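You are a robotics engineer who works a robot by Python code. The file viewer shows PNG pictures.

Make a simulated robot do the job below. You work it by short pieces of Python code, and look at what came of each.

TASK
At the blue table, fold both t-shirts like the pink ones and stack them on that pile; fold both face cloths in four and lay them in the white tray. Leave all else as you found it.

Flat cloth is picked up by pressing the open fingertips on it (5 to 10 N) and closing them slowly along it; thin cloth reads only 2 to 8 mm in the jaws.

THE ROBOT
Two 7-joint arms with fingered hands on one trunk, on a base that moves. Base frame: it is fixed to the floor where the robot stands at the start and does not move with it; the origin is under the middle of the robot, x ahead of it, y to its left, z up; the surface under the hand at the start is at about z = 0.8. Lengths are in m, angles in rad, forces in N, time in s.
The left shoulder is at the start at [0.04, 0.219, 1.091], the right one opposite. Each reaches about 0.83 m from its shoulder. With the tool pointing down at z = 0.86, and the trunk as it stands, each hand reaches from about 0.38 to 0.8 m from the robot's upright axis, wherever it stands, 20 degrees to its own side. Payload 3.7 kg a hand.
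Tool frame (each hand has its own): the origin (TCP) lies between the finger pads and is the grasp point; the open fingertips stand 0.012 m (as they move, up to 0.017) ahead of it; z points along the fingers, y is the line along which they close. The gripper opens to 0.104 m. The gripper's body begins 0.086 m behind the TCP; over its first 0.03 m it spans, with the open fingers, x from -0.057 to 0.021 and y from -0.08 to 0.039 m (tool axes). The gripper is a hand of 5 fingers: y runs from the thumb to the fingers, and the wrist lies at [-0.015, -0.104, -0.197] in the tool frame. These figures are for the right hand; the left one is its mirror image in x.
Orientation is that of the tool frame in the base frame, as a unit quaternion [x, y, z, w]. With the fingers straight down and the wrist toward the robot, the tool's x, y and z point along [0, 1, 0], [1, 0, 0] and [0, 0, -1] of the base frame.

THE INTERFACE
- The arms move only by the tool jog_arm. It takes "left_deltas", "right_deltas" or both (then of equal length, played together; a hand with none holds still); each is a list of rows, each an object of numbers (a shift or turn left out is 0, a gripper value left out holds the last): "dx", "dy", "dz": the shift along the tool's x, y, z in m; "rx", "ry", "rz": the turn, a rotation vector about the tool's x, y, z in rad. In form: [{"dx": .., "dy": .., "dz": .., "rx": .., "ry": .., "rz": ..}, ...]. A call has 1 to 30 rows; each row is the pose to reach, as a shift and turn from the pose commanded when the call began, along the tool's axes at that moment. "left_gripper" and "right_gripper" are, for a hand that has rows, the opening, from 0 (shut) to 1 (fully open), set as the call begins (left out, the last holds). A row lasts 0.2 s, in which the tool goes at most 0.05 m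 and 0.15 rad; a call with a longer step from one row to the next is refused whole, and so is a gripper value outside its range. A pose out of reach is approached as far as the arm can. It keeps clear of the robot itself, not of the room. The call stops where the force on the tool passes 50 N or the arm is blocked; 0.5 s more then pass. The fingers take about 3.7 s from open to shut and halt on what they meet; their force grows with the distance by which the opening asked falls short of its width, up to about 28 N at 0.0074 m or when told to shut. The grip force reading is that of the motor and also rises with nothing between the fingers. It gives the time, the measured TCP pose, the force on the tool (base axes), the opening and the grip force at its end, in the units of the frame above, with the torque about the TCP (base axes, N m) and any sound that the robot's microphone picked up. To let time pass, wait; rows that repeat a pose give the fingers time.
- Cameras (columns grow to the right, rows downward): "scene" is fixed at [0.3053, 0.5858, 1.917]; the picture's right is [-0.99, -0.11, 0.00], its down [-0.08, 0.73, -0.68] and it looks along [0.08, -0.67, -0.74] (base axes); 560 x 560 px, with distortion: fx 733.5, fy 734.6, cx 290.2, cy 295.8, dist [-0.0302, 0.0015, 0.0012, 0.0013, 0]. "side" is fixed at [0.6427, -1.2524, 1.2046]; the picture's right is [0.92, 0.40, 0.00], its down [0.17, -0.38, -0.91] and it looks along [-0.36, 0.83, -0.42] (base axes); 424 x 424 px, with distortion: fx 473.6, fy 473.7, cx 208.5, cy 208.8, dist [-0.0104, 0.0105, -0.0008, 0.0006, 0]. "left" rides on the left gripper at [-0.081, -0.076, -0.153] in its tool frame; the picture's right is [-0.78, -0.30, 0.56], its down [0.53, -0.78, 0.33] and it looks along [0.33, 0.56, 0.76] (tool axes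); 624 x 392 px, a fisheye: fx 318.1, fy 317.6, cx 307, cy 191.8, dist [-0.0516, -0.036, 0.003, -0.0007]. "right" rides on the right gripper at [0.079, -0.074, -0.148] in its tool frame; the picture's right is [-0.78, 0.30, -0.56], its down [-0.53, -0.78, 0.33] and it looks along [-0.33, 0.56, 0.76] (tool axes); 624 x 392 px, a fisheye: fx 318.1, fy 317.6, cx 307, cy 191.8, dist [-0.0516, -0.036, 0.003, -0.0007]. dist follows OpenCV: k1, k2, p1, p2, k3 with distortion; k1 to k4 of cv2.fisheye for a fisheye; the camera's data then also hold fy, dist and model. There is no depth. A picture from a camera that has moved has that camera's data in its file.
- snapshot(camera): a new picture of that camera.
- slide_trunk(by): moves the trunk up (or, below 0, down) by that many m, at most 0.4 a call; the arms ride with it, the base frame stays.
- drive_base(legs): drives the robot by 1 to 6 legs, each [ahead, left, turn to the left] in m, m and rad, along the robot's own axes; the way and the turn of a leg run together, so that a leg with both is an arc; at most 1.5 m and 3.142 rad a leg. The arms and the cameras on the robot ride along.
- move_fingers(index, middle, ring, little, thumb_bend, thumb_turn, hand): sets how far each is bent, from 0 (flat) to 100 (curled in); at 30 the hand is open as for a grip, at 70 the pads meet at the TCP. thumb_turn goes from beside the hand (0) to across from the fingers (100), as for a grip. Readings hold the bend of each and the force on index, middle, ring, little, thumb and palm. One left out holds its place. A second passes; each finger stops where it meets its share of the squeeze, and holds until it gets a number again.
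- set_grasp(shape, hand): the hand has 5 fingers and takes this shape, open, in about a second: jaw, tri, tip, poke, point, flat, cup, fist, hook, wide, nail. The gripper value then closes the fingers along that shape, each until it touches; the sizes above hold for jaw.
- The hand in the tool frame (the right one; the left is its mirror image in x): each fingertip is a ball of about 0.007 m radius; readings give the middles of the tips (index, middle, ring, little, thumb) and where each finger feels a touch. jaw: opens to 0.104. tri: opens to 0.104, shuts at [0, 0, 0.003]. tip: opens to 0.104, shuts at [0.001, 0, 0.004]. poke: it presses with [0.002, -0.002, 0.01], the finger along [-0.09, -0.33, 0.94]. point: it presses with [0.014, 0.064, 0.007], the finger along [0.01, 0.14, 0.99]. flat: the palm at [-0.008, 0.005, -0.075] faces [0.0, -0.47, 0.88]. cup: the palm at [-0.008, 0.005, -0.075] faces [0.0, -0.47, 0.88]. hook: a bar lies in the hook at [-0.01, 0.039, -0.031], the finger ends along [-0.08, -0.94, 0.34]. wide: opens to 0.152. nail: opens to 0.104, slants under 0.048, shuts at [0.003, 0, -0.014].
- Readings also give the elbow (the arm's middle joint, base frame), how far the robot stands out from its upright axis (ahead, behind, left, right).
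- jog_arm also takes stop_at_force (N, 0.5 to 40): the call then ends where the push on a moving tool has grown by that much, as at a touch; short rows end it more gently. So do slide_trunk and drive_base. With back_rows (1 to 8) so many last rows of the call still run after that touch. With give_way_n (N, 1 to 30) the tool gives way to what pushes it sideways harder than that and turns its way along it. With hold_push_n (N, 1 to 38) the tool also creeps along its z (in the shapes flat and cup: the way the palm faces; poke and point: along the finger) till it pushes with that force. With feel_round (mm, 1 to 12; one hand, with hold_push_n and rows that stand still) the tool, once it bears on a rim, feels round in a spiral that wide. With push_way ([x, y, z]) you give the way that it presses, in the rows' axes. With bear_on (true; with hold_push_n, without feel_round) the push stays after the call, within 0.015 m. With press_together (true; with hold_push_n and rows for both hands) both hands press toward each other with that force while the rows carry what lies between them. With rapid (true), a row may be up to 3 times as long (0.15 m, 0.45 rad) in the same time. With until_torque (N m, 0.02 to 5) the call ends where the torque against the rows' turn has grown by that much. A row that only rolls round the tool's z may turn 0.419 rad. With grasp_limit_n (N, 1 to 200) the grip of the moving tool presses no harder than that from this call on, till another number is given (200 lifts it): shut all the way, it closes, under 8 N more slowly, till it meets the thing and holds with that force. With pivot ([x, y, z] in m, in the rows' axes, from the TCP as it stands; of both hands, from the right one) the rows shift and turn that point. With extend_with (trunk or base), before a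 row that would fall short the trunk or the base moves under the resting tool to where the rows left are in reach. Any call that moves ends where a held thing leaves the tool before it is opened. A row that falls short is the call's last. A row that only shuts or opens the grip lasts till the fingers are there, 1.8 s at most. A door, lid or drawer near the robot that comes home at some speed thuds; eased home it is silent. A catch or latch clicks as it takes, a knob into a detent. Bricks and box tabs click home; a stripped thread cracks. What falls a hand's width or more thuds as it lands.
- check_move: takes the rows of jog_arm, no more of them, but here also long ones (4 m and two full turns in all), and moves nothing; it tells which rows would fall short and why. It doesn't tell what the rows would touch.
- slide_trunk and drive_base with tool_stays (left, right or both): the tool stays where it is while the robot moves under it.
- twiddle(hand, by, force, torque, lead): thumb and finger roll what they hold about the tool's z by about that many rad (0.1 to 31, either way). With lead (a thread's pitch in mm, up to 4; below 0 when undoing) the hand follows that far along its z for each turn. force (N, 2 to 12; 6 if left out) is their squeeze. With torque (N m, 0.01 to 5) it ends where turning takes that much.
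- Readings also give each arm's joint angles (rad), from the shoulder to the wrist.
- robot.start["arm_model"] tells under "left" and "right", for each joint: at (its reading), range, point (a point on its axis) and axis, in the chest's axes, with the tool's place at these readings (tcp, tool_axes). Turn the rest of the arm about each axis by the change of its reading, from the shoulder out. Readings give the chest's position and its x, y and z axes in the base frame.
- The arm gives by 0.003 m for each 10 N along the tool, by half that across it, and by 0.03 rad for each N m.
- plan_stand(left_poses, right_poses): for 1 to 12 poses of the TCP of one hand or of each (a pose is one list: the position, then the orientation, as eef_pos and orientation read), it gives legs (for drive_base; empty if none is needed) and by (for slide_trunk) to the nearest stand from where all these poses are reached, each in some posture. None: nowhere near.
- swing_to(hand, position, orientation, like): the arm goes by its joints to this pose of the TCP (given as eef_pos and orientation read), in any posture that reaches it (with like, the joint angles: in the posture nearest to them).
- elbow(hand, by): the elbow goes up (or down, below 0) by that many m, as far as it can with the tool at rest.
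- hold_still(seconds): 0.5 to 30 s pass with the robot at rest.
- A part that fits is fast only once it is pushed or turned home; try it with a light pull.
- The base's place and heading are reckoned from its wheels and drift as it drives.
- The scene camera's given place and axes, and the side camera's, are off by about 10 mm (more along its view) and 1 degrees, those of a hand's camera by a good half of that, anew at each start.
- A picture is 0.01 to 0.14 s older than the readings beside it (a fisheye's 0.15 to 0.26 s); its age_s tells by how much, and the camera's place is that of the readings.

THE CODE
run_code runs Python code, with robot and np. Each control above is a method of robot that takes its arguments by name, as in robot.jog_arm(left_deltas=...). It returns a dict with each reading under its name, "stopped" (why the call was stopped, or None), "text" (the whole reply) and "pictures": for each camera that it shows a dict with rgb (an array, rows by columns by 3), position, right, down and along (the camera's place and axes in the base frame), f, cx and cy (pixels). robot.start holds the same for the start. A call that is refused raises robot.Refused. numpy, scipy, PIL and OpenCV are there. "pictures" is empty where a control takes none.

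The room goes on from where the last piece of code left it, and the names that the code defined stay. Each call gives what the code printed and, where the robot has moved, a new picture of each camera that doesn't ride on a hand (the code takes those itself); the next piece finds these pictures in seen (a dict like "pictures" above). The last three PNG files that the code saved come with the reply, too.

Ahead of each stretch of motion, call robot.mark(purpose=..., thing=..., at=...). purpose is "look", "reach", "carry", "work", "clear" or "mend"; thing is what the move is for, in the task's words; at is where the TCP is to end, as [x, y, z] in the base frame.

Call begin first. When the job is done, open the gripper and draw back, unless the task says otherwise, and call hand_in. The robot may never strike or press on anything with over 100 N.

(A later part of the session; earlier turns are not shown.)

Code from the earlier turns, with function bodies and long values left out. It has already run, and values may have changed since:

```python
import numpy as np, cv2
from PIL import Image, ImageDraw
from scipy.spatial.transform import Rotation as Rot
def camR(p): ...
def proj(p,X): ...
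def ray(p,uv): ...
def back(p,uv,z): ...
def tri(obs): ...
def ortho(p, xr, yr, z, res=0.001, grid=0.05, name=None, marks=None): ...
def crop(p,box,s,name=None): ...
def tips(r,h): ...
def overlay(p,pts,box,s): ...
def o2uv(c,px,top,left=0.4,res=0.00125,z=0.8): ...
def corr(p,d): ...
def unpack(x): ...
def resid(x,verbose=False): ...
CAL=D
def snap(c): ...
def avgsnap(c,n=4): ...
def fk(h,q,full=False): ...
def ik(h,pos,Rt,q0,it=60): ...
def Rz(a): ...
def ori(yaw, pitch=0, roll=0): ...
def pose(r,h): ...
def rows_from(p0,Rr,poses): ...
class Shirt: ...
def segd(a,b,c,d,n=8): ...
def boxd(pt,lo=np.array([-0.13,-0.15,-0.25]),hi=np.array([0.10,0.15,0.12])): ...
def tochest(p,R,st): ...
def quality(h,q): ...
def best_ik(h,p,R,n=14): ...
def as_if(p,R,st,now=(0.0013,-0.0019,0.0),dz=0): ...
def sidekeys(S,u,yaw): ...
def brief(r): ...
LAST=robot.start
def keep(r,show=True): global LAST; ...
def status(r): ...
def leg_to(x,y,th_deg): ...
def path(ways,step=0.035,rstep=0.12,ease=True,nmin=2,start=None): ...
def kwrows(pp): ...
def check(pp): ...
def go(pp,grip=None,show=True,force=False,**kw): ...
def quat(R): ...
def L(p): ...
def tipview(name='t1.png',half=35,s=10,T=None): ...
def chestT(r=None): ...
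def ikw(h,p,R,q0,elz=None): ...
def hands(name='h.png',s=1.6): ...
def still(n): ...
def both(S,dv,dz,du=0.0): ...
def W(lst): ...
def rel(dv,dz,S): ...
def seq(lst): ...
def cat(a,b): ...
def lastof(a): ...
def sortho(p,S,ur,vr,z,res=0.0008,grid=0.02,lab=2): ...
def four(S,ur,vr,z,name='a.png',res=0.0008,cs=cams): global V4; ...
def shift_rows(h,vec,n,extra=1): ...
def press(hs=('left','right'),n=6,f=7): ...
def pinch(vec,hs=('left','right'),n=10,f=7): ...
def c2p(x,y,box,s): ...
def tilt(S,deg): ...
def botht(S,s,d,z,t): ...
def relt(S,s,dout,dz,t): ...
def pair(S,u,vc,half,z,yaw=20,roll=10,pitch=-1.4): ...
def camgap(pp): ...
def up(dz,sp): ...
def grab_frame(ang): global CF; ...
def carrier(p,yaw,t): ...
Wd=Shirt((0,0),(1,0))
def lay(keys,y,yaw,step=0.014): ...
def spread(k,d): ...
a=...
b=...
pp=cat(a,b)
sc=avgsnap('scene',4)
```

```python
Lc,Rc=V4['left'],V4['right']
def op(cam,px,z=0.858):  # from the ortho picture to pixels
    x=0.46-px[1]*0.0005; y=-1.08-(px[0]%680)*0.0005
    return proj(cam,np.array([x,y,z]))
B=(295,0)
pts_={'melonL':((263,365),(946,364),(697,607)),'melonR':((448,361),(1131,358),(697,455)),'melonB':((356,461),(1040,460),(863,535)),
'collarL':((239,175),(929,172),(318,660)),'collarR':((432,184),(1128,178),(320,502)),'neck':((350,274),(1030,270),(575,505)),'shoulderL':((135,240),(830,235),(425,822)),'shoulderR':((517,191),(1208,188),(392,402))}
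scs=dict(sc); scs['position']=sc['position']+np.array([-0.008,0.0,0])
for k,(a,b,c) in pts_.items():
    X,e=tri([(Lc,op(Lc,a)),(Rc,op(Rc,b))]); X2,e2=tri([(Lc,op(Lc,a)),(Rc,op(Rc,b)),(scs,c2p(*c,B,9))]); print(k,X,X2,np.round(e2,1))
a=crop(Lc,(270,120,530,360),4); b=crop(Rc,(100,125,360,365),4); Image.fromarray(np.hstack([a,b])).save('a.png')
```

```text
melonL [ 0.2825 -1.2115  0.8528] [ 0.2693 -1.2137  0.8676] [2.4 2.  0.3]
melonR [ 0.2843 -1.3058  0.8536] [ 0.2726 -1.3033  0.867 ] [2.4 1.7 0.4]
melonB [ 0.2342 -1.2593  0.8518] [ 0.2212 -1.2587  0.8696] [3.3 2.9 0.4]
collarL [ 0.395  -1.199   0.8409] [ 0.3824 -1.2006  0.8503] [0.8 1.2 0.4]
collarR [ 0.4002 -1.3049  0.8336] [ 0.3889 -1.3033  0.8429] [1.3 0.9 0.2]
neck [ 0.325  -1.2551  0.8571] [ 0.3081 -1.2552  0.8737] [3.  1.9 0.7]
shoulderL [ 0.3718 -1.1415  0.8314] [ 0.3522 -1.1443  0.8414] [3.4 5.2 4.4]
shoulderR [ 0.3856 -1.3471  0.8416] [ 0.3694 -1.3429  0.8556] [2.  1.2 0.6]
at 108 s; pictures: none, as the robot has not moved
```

```python
def sq(yl,yr,zl,zr,x=0.312,roll=20,t=8):
    return {'left':(np.array([x,yl,zl]),Rot.from_rotvec([0,-np.radians(t),0]).as_matrix()@ori(0,-t,-roll)),'right':(np.array([x+0.005,yr,zr]),Rot.from_rotvec([0,-np.radians(t),0]).as_matrix()@ori(0,-t,roll))}
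print(sq(0,0,0,0)['left'][1][:,2],sq(0,0,0,0)['left'][1][:,1])
def sq(yl,yr,zl,zr,x=0.312,roll=20):
    return {'left':(np.array([x,yl,zl]),ori(0,0,-roll)),'right':(np.array([x+0.005,yr,zr]),ori(0,0,roll))}
robot.mark(purpose='work',thing='yellow t-shirt, square its sides on the pile',at=[0.317,-1.347,0.85])
a=path(W([sq(-1.115,-1.385,0.90,0.90,x=0.29),sq(-1.112,-1.380,0.838,0.845)]),step=0.025)
b=path(W([sq(-1.135,-1.366,0.839,0.846),sq(-1.155,-1.354,0.846,0.849),sq(-1.170,-1.347,0.851,0.851)]),step=0.008,start=lastof(a))
pp=cat(a,b); print(camgap(pp).min(),len(pp['left']))
r=go(pp,grip={'left':0.38,'right':0.38})
ps=hands('h0.png',1.6)
sc=avgsnap('scene',4); crop(sc,(295,0,445,110),9,'c.png');
```

```text
[ 0.259  -0.342  -0.9033] [0.9613 0.     0.2756]
0.111 19
t 111.9 stopped None base [-0.2779 -1.1803 -0.    ] chest z 1.219
  left  p [ 0.3124 -1.1702  0.8524] F [0.  0.7 2.7] w 0.0378 gf 0.1 ff [0.  2.6 0.1 0.  0.  0. ] el [ 0.03 -0.86  1.07] q [ 1.06  0.39 -1.39  1.38  0.63 -0.87  1.3 ]
  right p [ 0.3171 -1.3478  0.851 ] F [ 0.  -0.6  1. ] w 0.0394 gf 0.1 ff [0.  0.  0.  0.  1.3 0. ] el [-0.06 -1.53  0.99] q [ 0.59  0.46 -0.52  1.44  0.67 -1.05  0.52]
at 112 s; pictures: scene, side, h0.png, c.png
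```

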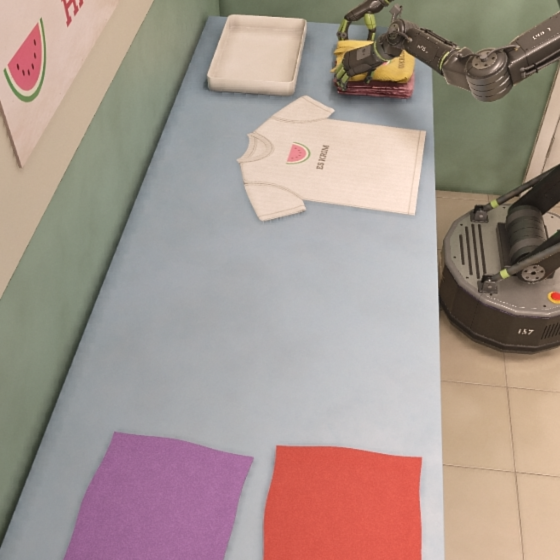

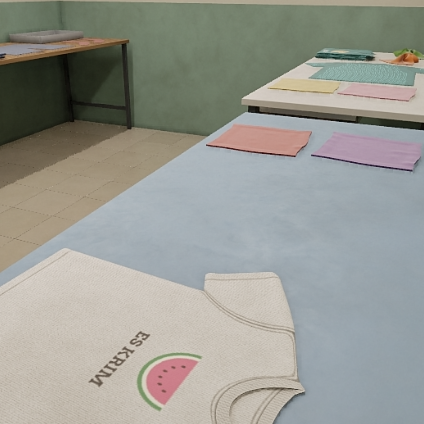

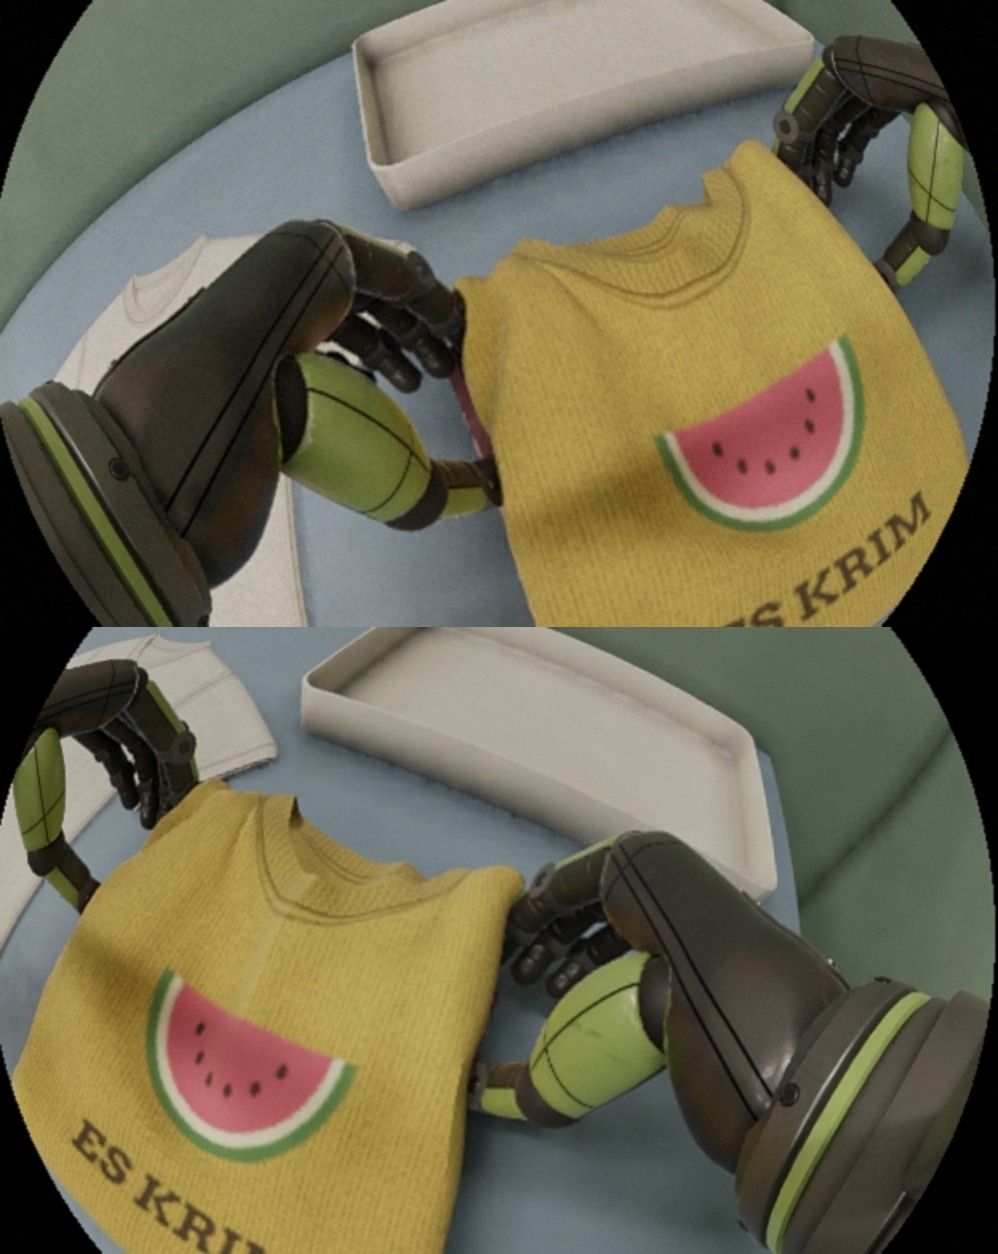

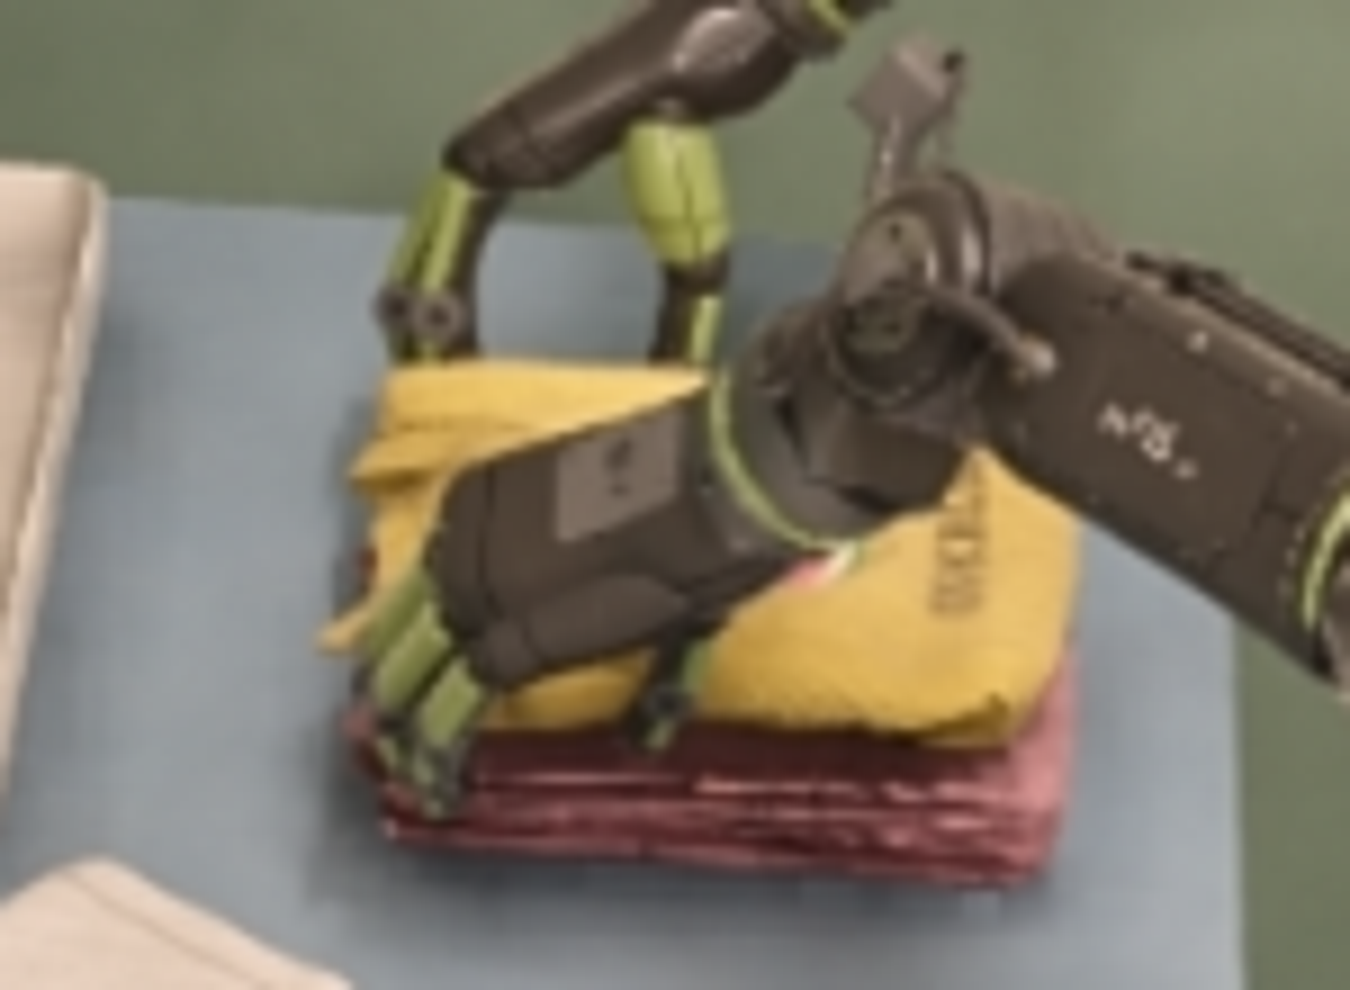

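```python
robot.mark(purpose='clear',thing='yellow t-shirt',at=[0.29,-1.36,0.97])
pp=path(W([sq(-1.150,-1.367,0.860,0.859),sq(-1.128,-1.385,0.895,0.895,roll=16),sq(-1.13,-1.37,0.975,0.975,x=0.27,roll=5)]),step=0.022)
print(camgap(pp).min())
r=go(pp,grip={'left':0.55,'right':0.55})
ps=hands('h0.png',1.6)
sc=avgsnap('scene',4); crop(sc,(295,0,445,110),9,'c.png')
four(Wd,(0.10,0.46),(-1.42,-1.08),0.852,cs=['left','right'],res=0.0005)
```

```text
0.099
t 114.9 stopped None base [-0.2779 -1.1803 -0.    ] chest z 1.220
  left  p [ 0.27   -1.1295  0.9746] F [-0.4  0.   0.2] w 0.0583 gf 0.1 ff [0.  0.1 0.  0.  0.  0. ] el [ 0.04 -0.83  1.15] q [ 1.3   0.49 -1.38  1.73  0.77 -1.37  1.27]
  right p [ 0.2744 -1.3694  0.9746] F [-0.1  0.1 -0.3] w 0.0581 gf 0.1 ff [0.  0.  0.  0.  0.1 0. ] el [-0.04 -1.56  1.03] q [ 0.75  0.56 -0.56  1.82  0.58 -1.54  0.66]
at 115 s; pictures: scene, side, h0.png, c.png, a.png
```

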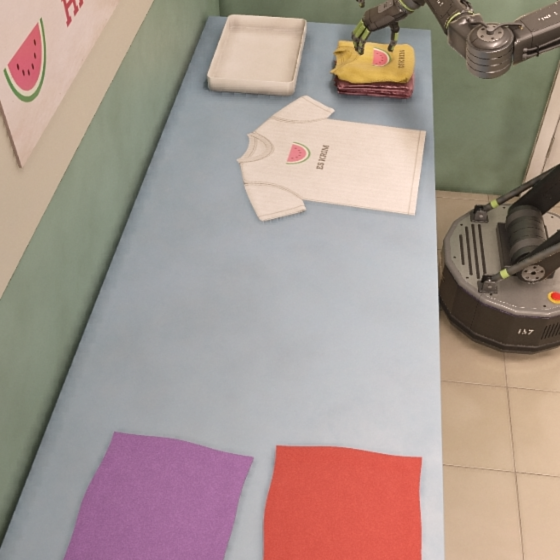

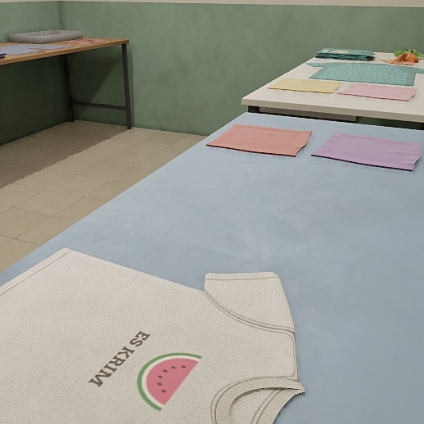

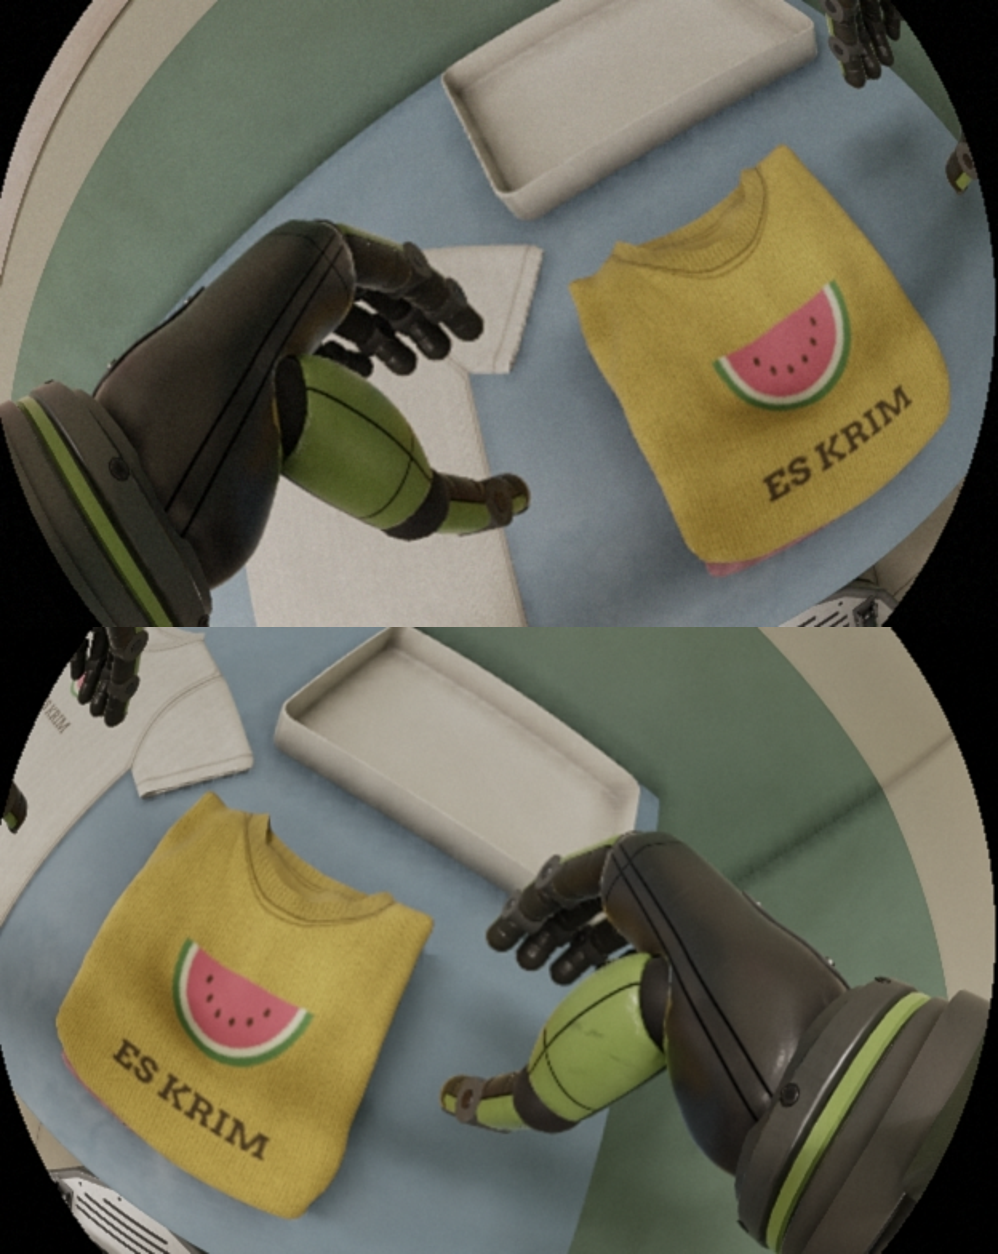

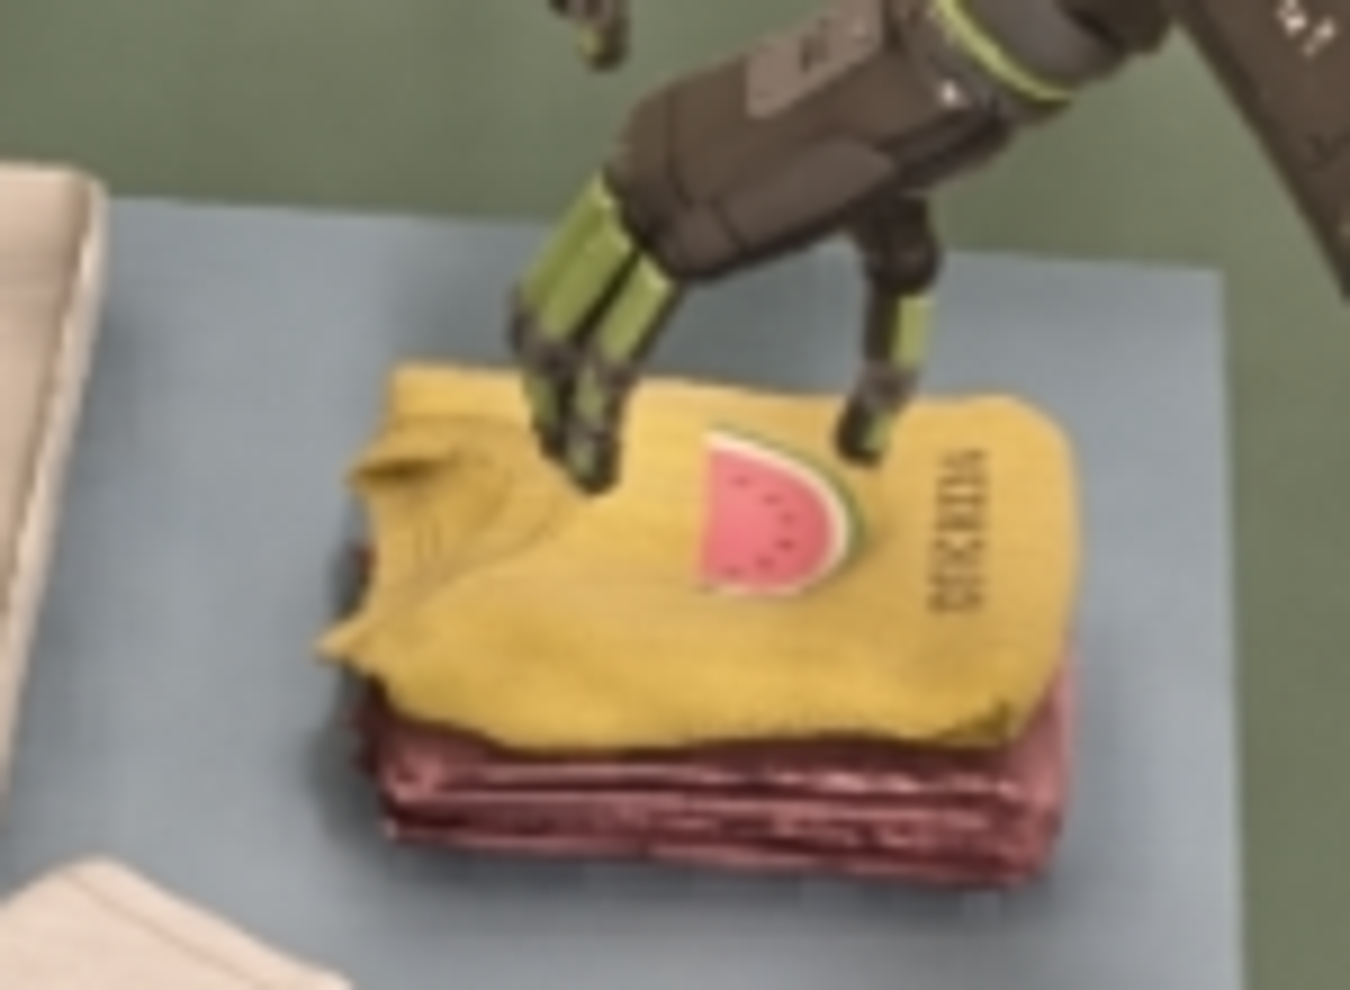

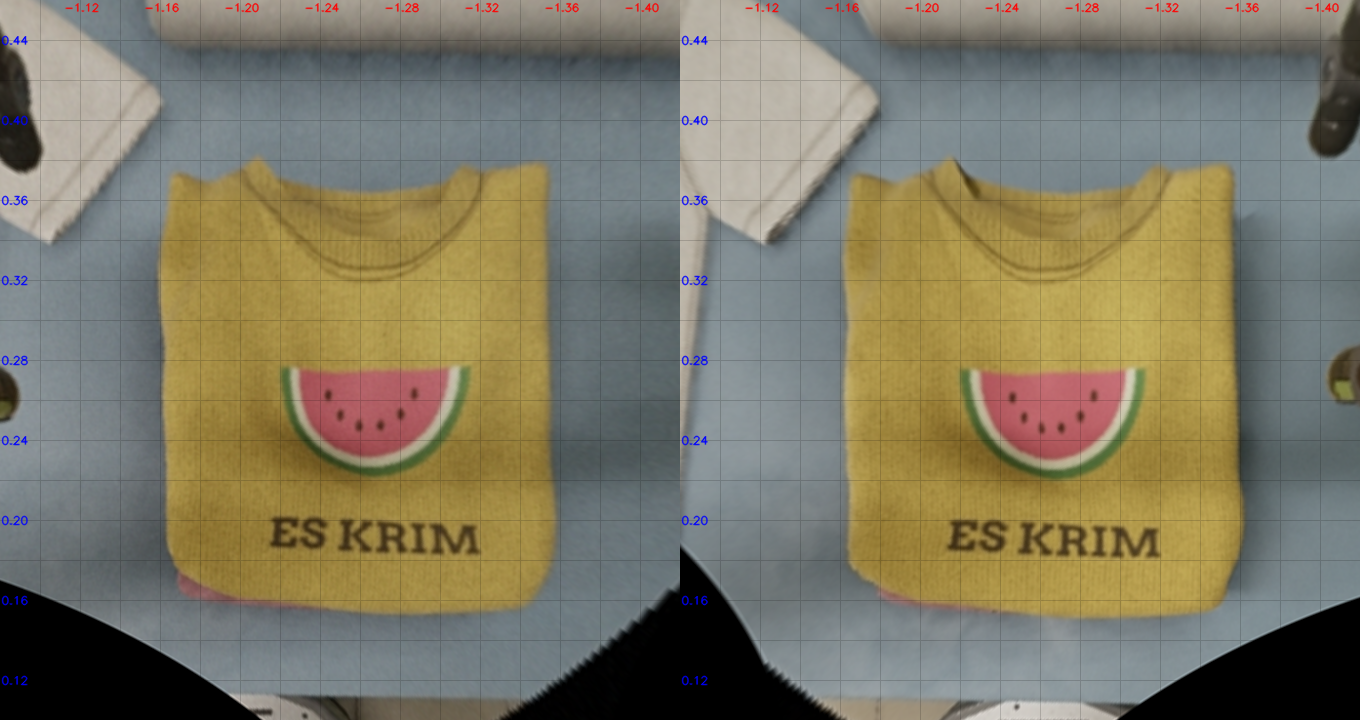

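```python
Wt=Shirt((0.1385,-0.865),(0.587,-0.906))
robot.mark(purpose='reach',thing='white t-shirt',at=L(Wt.p(0.39,0.085,0.815)))
stW=(-0.105,-0.845,19)
leg=leg_to(*stW); print(leg)
r=keep(robot.drive_base(legs=[leg]))
four(Wt,(-0.03,0.48),(-0.28,0.28),0.803,res=0.0008)
```

```text
[0.22690749418691564, 0.3035537899309961, 0.33161255787892263]
t 117.9 stopped None base [-0.1092 -0.8432  0.326 ] chest z 1.220
  left  p [ 0.3936 -0.6236  0.9746] F [-0.3  0.2  0.5] w 0.0583 gf 0.0 ff [0.  0.  0.1 0.  0.1 0. ] el [ 0.08 -0.41  1.15] q [ 1.3   0.49 -1.38  1.73  0.77 -1.37  1.27]
  right p [ 0.4744 -0.849   0.9747] F [-0.7  0.3 -0.3] w 0.0581 gf 0.0 ff [0.  0.  0.  0.  0.  0.1] el [ 0.24 -1.13  1.03] q [ 0.75  0.56 -0.56  1.82  0.58 -1.54  0.66]
at 118 s; pictures: scene, side, a.png
```

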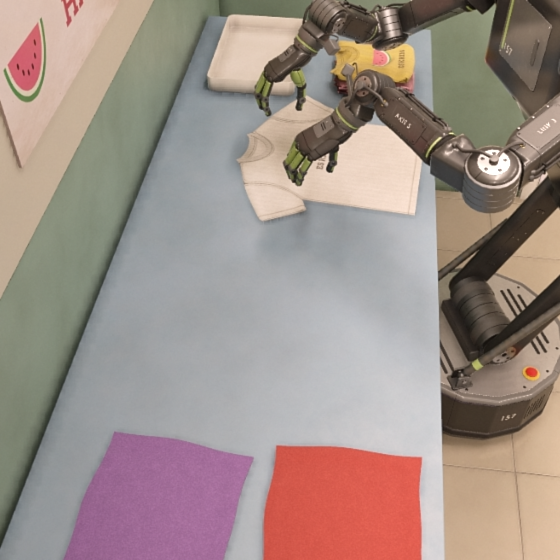

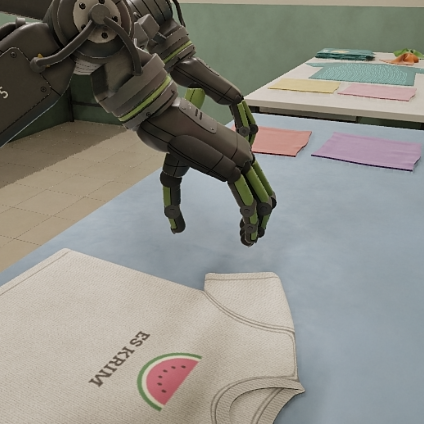

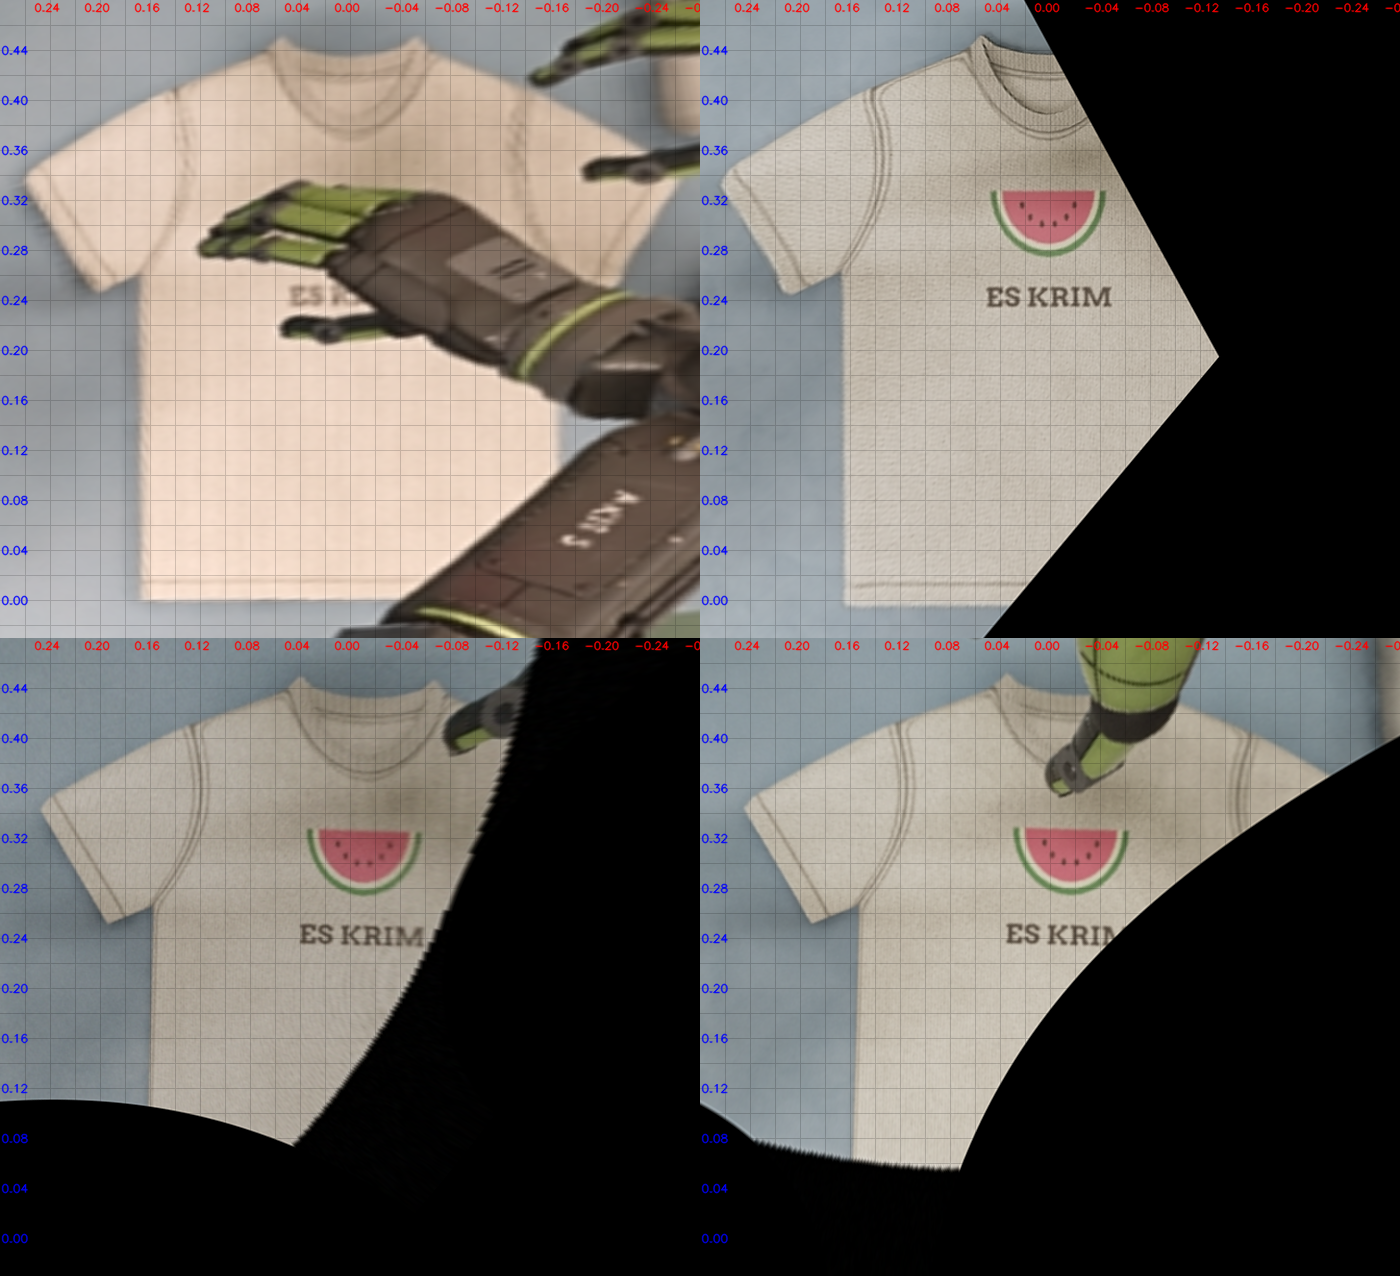

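```python
def fit2(A,B):
    A=np.array(A);B=np.array(B); a=A-A.mean(0); b=B-B.mean(0)
    th=np.arctan2((a[:,0]*b[:,1]-a[:,1]*b[:,0]).sum(),(a*b).sum()); M=Rz(th)[:2,:2]; t=B.mean(0)-M@A.mean(0)
    print('drift deg',np.degrees(th),'res',np.abs(A@M.T+t-B).max()); return th,t
DR=(0.0,np.zeros(2))
def avgsnap(c,n=4):
    ps=[robot.snapshot(camera=c)['pictures'][c] for i in range(n)]
    q=corr(ps[0],CAL[c]); q['rgb']=np.mean([p['rgb'].astype(float) for p in ps],0).round().astype(np.uint8)
    if c in('scene','side'):
        M=Rz(DR[0]); q['position']=M@q['position']+np.r_[DR[1],0]
        for k in('right','down','along'): q[k]=M@q[k]
    return q
tr=[(0.337,0.262),(0.245,0.207),(0.264,0.166),(0.452,0.054),(0.327,0.046),(0.327,-0.044)]
le=[(0.345,0.247),(0.252,0.194),(0.267,0.157),(0.450,0.040),(0.328,0.034),(0.325,-0.057)]
ri=[(0.345,0.244),(0.252,0.191),(0.267,0.152),(0.451,0.034),(0.329,0.029),(0.326,-0.062)]
xy=lambda S,l:[S.p(u,v,0)[:2] for u,v in l]
DR=fit2(xy(Wt,tr+tr),xy(Wt,le+ri))
def T2(p): return Rz(DR[0])[:2,:2]@np.asarray(p)[:2]+DR[1]
Wh=Shirt(T2((0.1385,-0.865)),T2((0.587,-0.906))); print(Wh.o,Wh.ang)
RH={'left':ori(-90+Wh.ang),'right':ori(90+Wh.ang)}
def keys_for(S,dzt):
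    out=[]
    for v,z,t in [(0.085,0.83,0),(0.06,0.812,0),(-0.085,0.967,0),(0.02,0.87,-20),(0.075,0.824,-30),(0.10,0.83,0),(-0.07,0.88,0),(-0.07,0.812,0),(0.11,0.962,0),(0.0,0.87,20),(-0.05,0.824,30),(-0.07,0.83,0)]:
        out.append({h:(S.p(u,v,z+dzt),tilt(S,t)@RH[h]) for h,u in [('left',0.021),('right',0.389)]})
    return out
print(check(W(keys_for(Wh,0.125))))
print(check(W(keys_for(Wh,0.10))))
```

```text
drift deg -1.6919200422022822 res 0.004873630996200973
[ 0.1375 -0.8702] -6.915143690458446
[('every row is in reach', '')]
[('every row is in reach', '')]
at 118 s; pictures: scene, side
```

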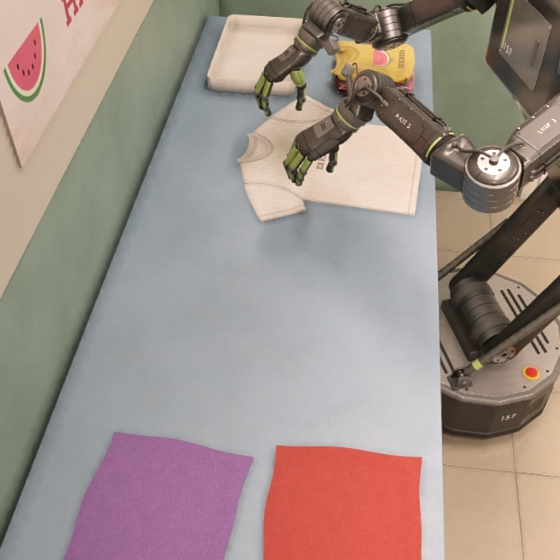

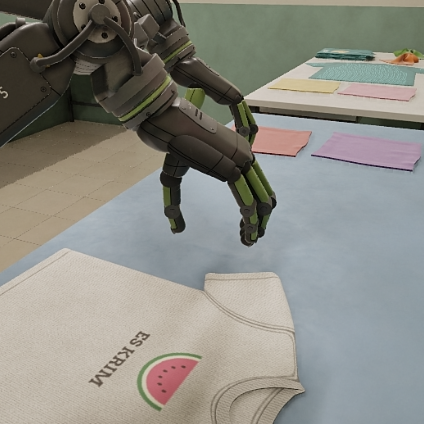

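```python
S=Wh; wv=0.085
tg={'left':S.p(0.021,wv,0.958),'right':S.p(0.390,wv,0.960)}
robot.mark(purpose='reach',thing='white t-shirt, shoulder and hem on the left fold line',at=L(S.p(0.39,wv,0.814)))
pp=path({h:[(tg[h],RH[h])] for h in tg},step=0.035,rstep=0.135); print(camgap(pp).min())
r=go(pp,grip={'left':0.55,'right':0.55})
r=keep(robot.slide_trunk(by=-0.128))
ps=hands('h0.png',1.4)
tipview(half=55,s=6)
four(S,(-0.03,0.48),(-0.1,0.28),0.803,res=0.0008)
```

```text
0.106
t 121.5 stopped None base [-0.1092 -0.8433  0.326 ] chest z 1.220
  left  p [ 0.1688 -0.7887  0.9574] F [-0.3 -0.2  0.3] w 0.0583 gf 0.0 ff [0.  0.  0.  0.  0.1 0. ] el [ 0.08 -0.42  1.15] q [ 1.31  0.48 -1.52  2.07  1.63 -1.04 -0.52]
  right p [ 0.5352 -0.8332  0.9593] F [-0.2 -0.1 -0.3] w 0.0581 gf 0.0 ff [0.  0.  0.  0.  0.1 0. ] el [ 0.29 -1.08  1.09] q [ 1.05  0.45 -0.62  1.04  1.28 -1.43 -0.85]
t 123.6 stopped None base [-0.1092 -0.8433  0.326 ] chest z 1.092
  left  p [ 0.1683 -0.7882  0.8302] F [-0.4 -0.2  0.4] w 0.0583 gf 0.1 ff [0.  0.  0.  0.1 0.  0. ] el [ 0.08 -0.41  1.02] q [ 1.32  0.48 -1.52  2.07  1.64 -1.04 -0.52]
  right p [ 0.5351 -0.8329  0.8325] F [-0.1 -0.1 -0.4] w 0.0581 gf 0.1 ff [0.1 0.  0.  0.1 0.  0. ] el [ 0.29 -1.08  0.96] q [ 1.06  0.46 -0.62  1.04  1.28 -1.42 -0.85]
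scene left [[413.8, 175.0], [406.9, 173.1], [399.9, 170.8], [394.7, 165.7], [408.7, 193.2]]
scene right [[256.1, 170.6], [248.6, 169.8], [241.6, 167.9], [234.8, 163.8], [260.0, 152.4]]
side left [[16.2, 271.0], [23.2, 274.0], [31.3, 274.9], [36.6, 270.3], [54.5, 249.5]]
side right [[268.8, 320.0], [282.8, 324.5], [296.6, 325.6], [310.5, 319.6], [251.5, 356.8]]
at 124 s; pictures: scene, side, h0.png, t1.png, a.png
```

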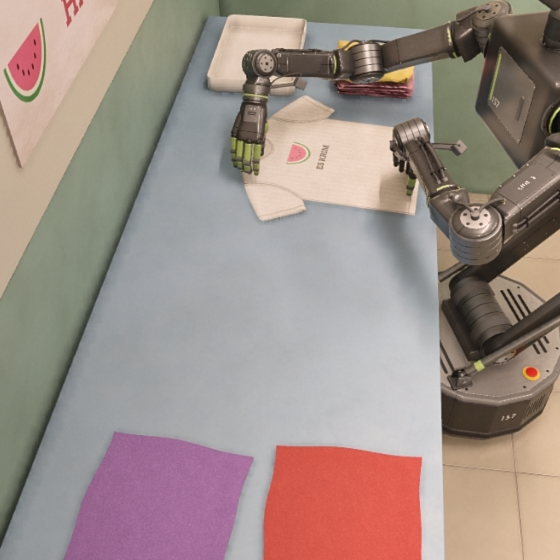

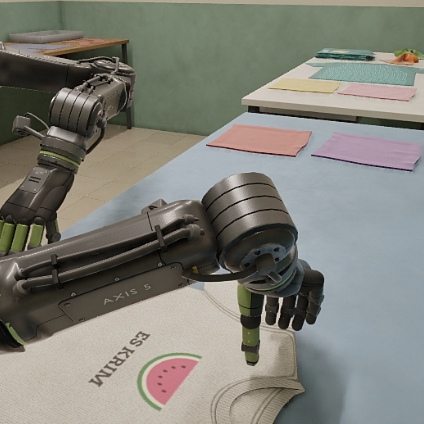

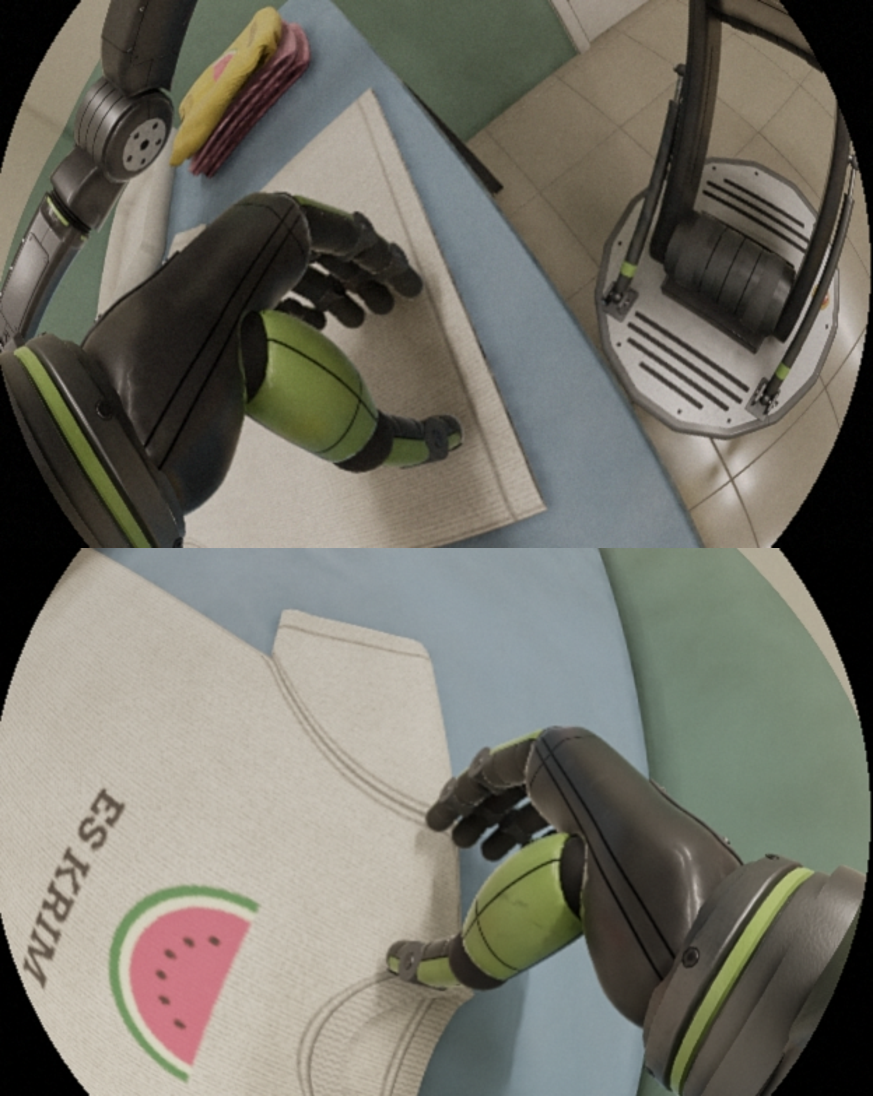

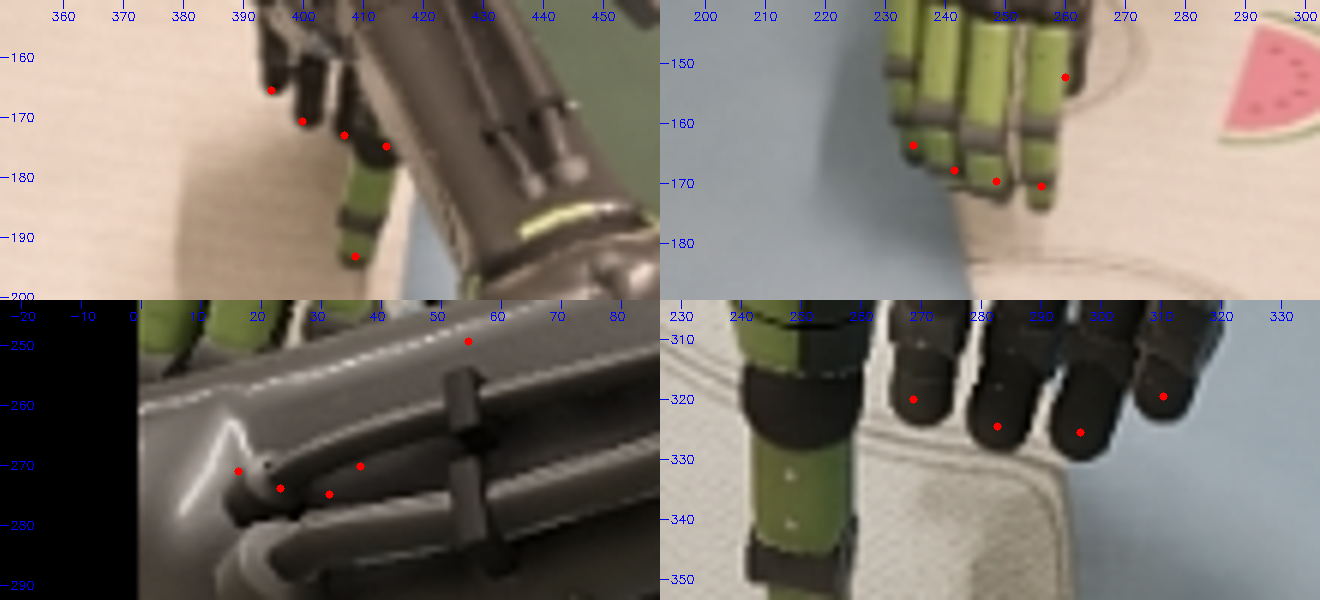

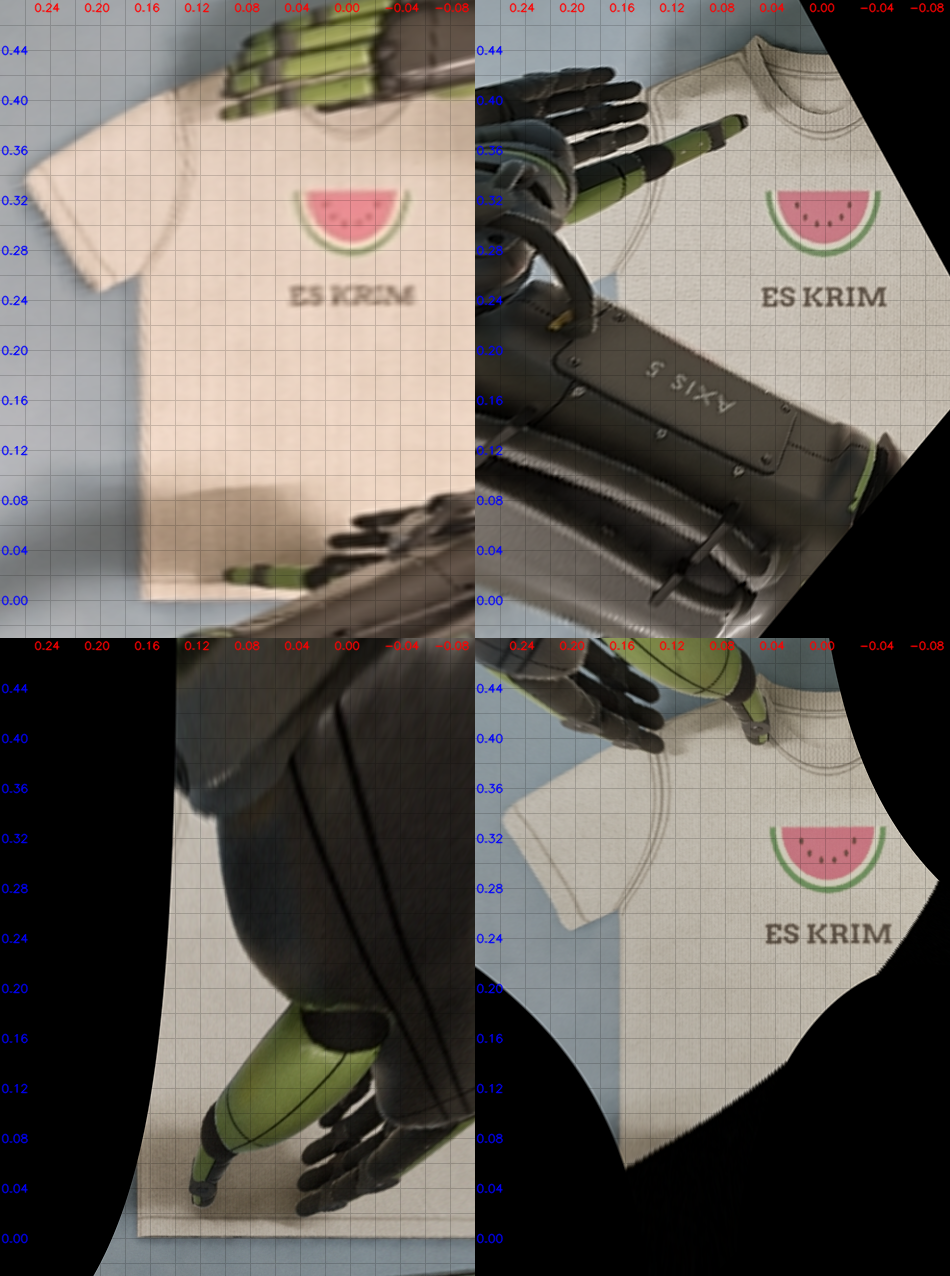

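```python
s=-1
r=press(n=8)
r=pinch(np.r_[s*S.v*0.026,0])
G={h:pose(LAST,h)[0] for h in ['left','right']}
print({h:S.uv(G[h]) for h in G})
ps=hands('h0.png',1.4)
```

```text
t 125.7 stopped None base [-0.1092 -0.8432  0.326 ] chest z 1.092
  left  p [ 0.1686 -0.789   0.8113] F [-0.5  0.   7.6] w 0.0580 gf 0.0 ff [0.1 0.  0.  0.  0.  0. ] el [ 0.08 -0.42  1.01] q [ 1.28  0.48 -1.55  2.05  1.6  -1.02 -0.54]
  right p [ 0.5345 -0.833   0.8139] F [-0.5 -0.5  5.8] w 0.0563 gf 0.0 ff [0.  0.  0.  0.  0.1 0.1] el [ 0.28 -1.08  0.96] q [ 1.03  0.45 -0.62  1.02  1.28 -1.39 -0.88]
{'left': [0.15, -0.08, 0.02], 'right': [0.02, -0.06, -0.02]}
t 128.4 stopped None base [-0.1092 -0.8432  0.326 ] chest z 1.092
  left  p [ 0.1656 -0.8139  0.8118] F [1.2 0.4 6.5] w 0.0000 gf 27.9 ff [0.  0.1 0.1 0.  0.  0. ] el [ 0.1  -0.44  1.01] q [ 1.28  0.4  -1.56  2.04  1.55 -1.01 -0.46]
  right p [ 0.5319 -0.8574  0.8141] F [-0.5  1.9  6.8] w 0.0074 gf 0.0 ff [0.1 0.  0.  0.  0.  0.1] el [ 0.28 -1.1   0.95] q [ 1.    0.51 -0.6   1.07  1.3  -1.41 -0.89]
{'left': array([0.0211, 0.0593]), 'right': array([0.39  , 0.0602])}
at 130 s; pictures: scene, side, h0.png
```

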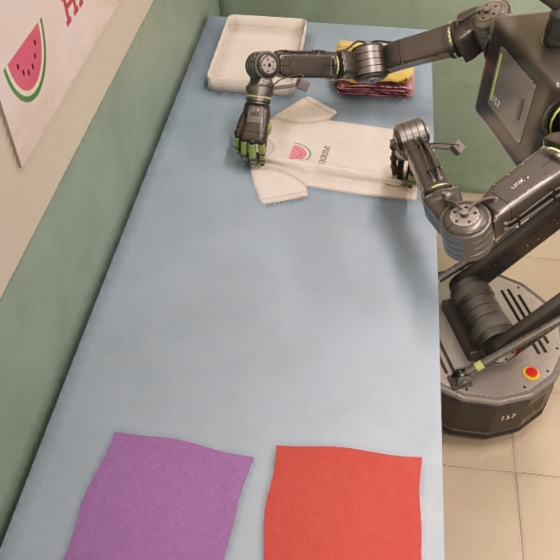

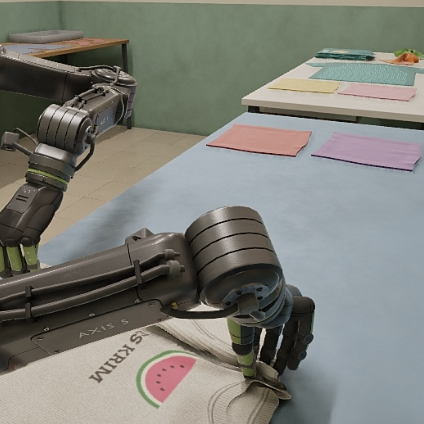

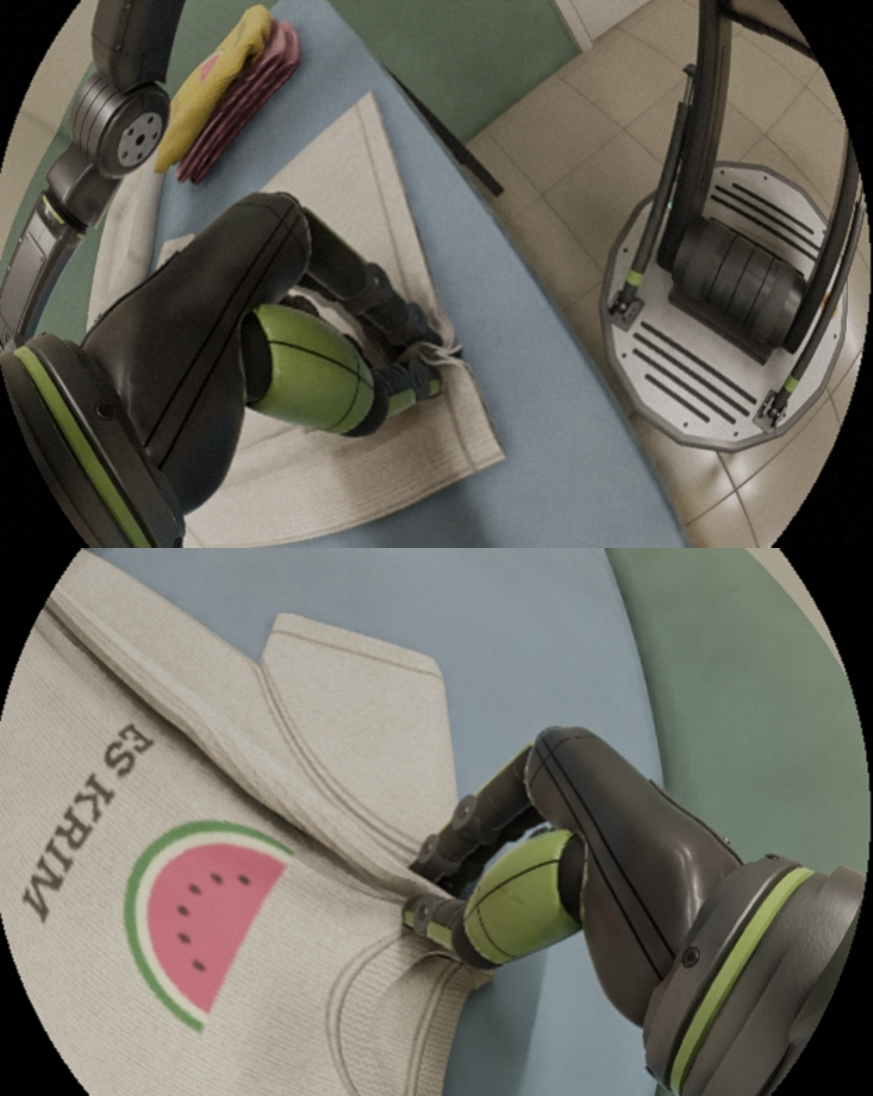

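```python
r=robot.snapshot(camera='right'); print(r.keys()); print(r['text'][:900])
```

```text
dict_keys(['stopped', 'text', 'taken', 'pictures'])
taken
at 130 s; pictures: none, as the robot has not moved
```

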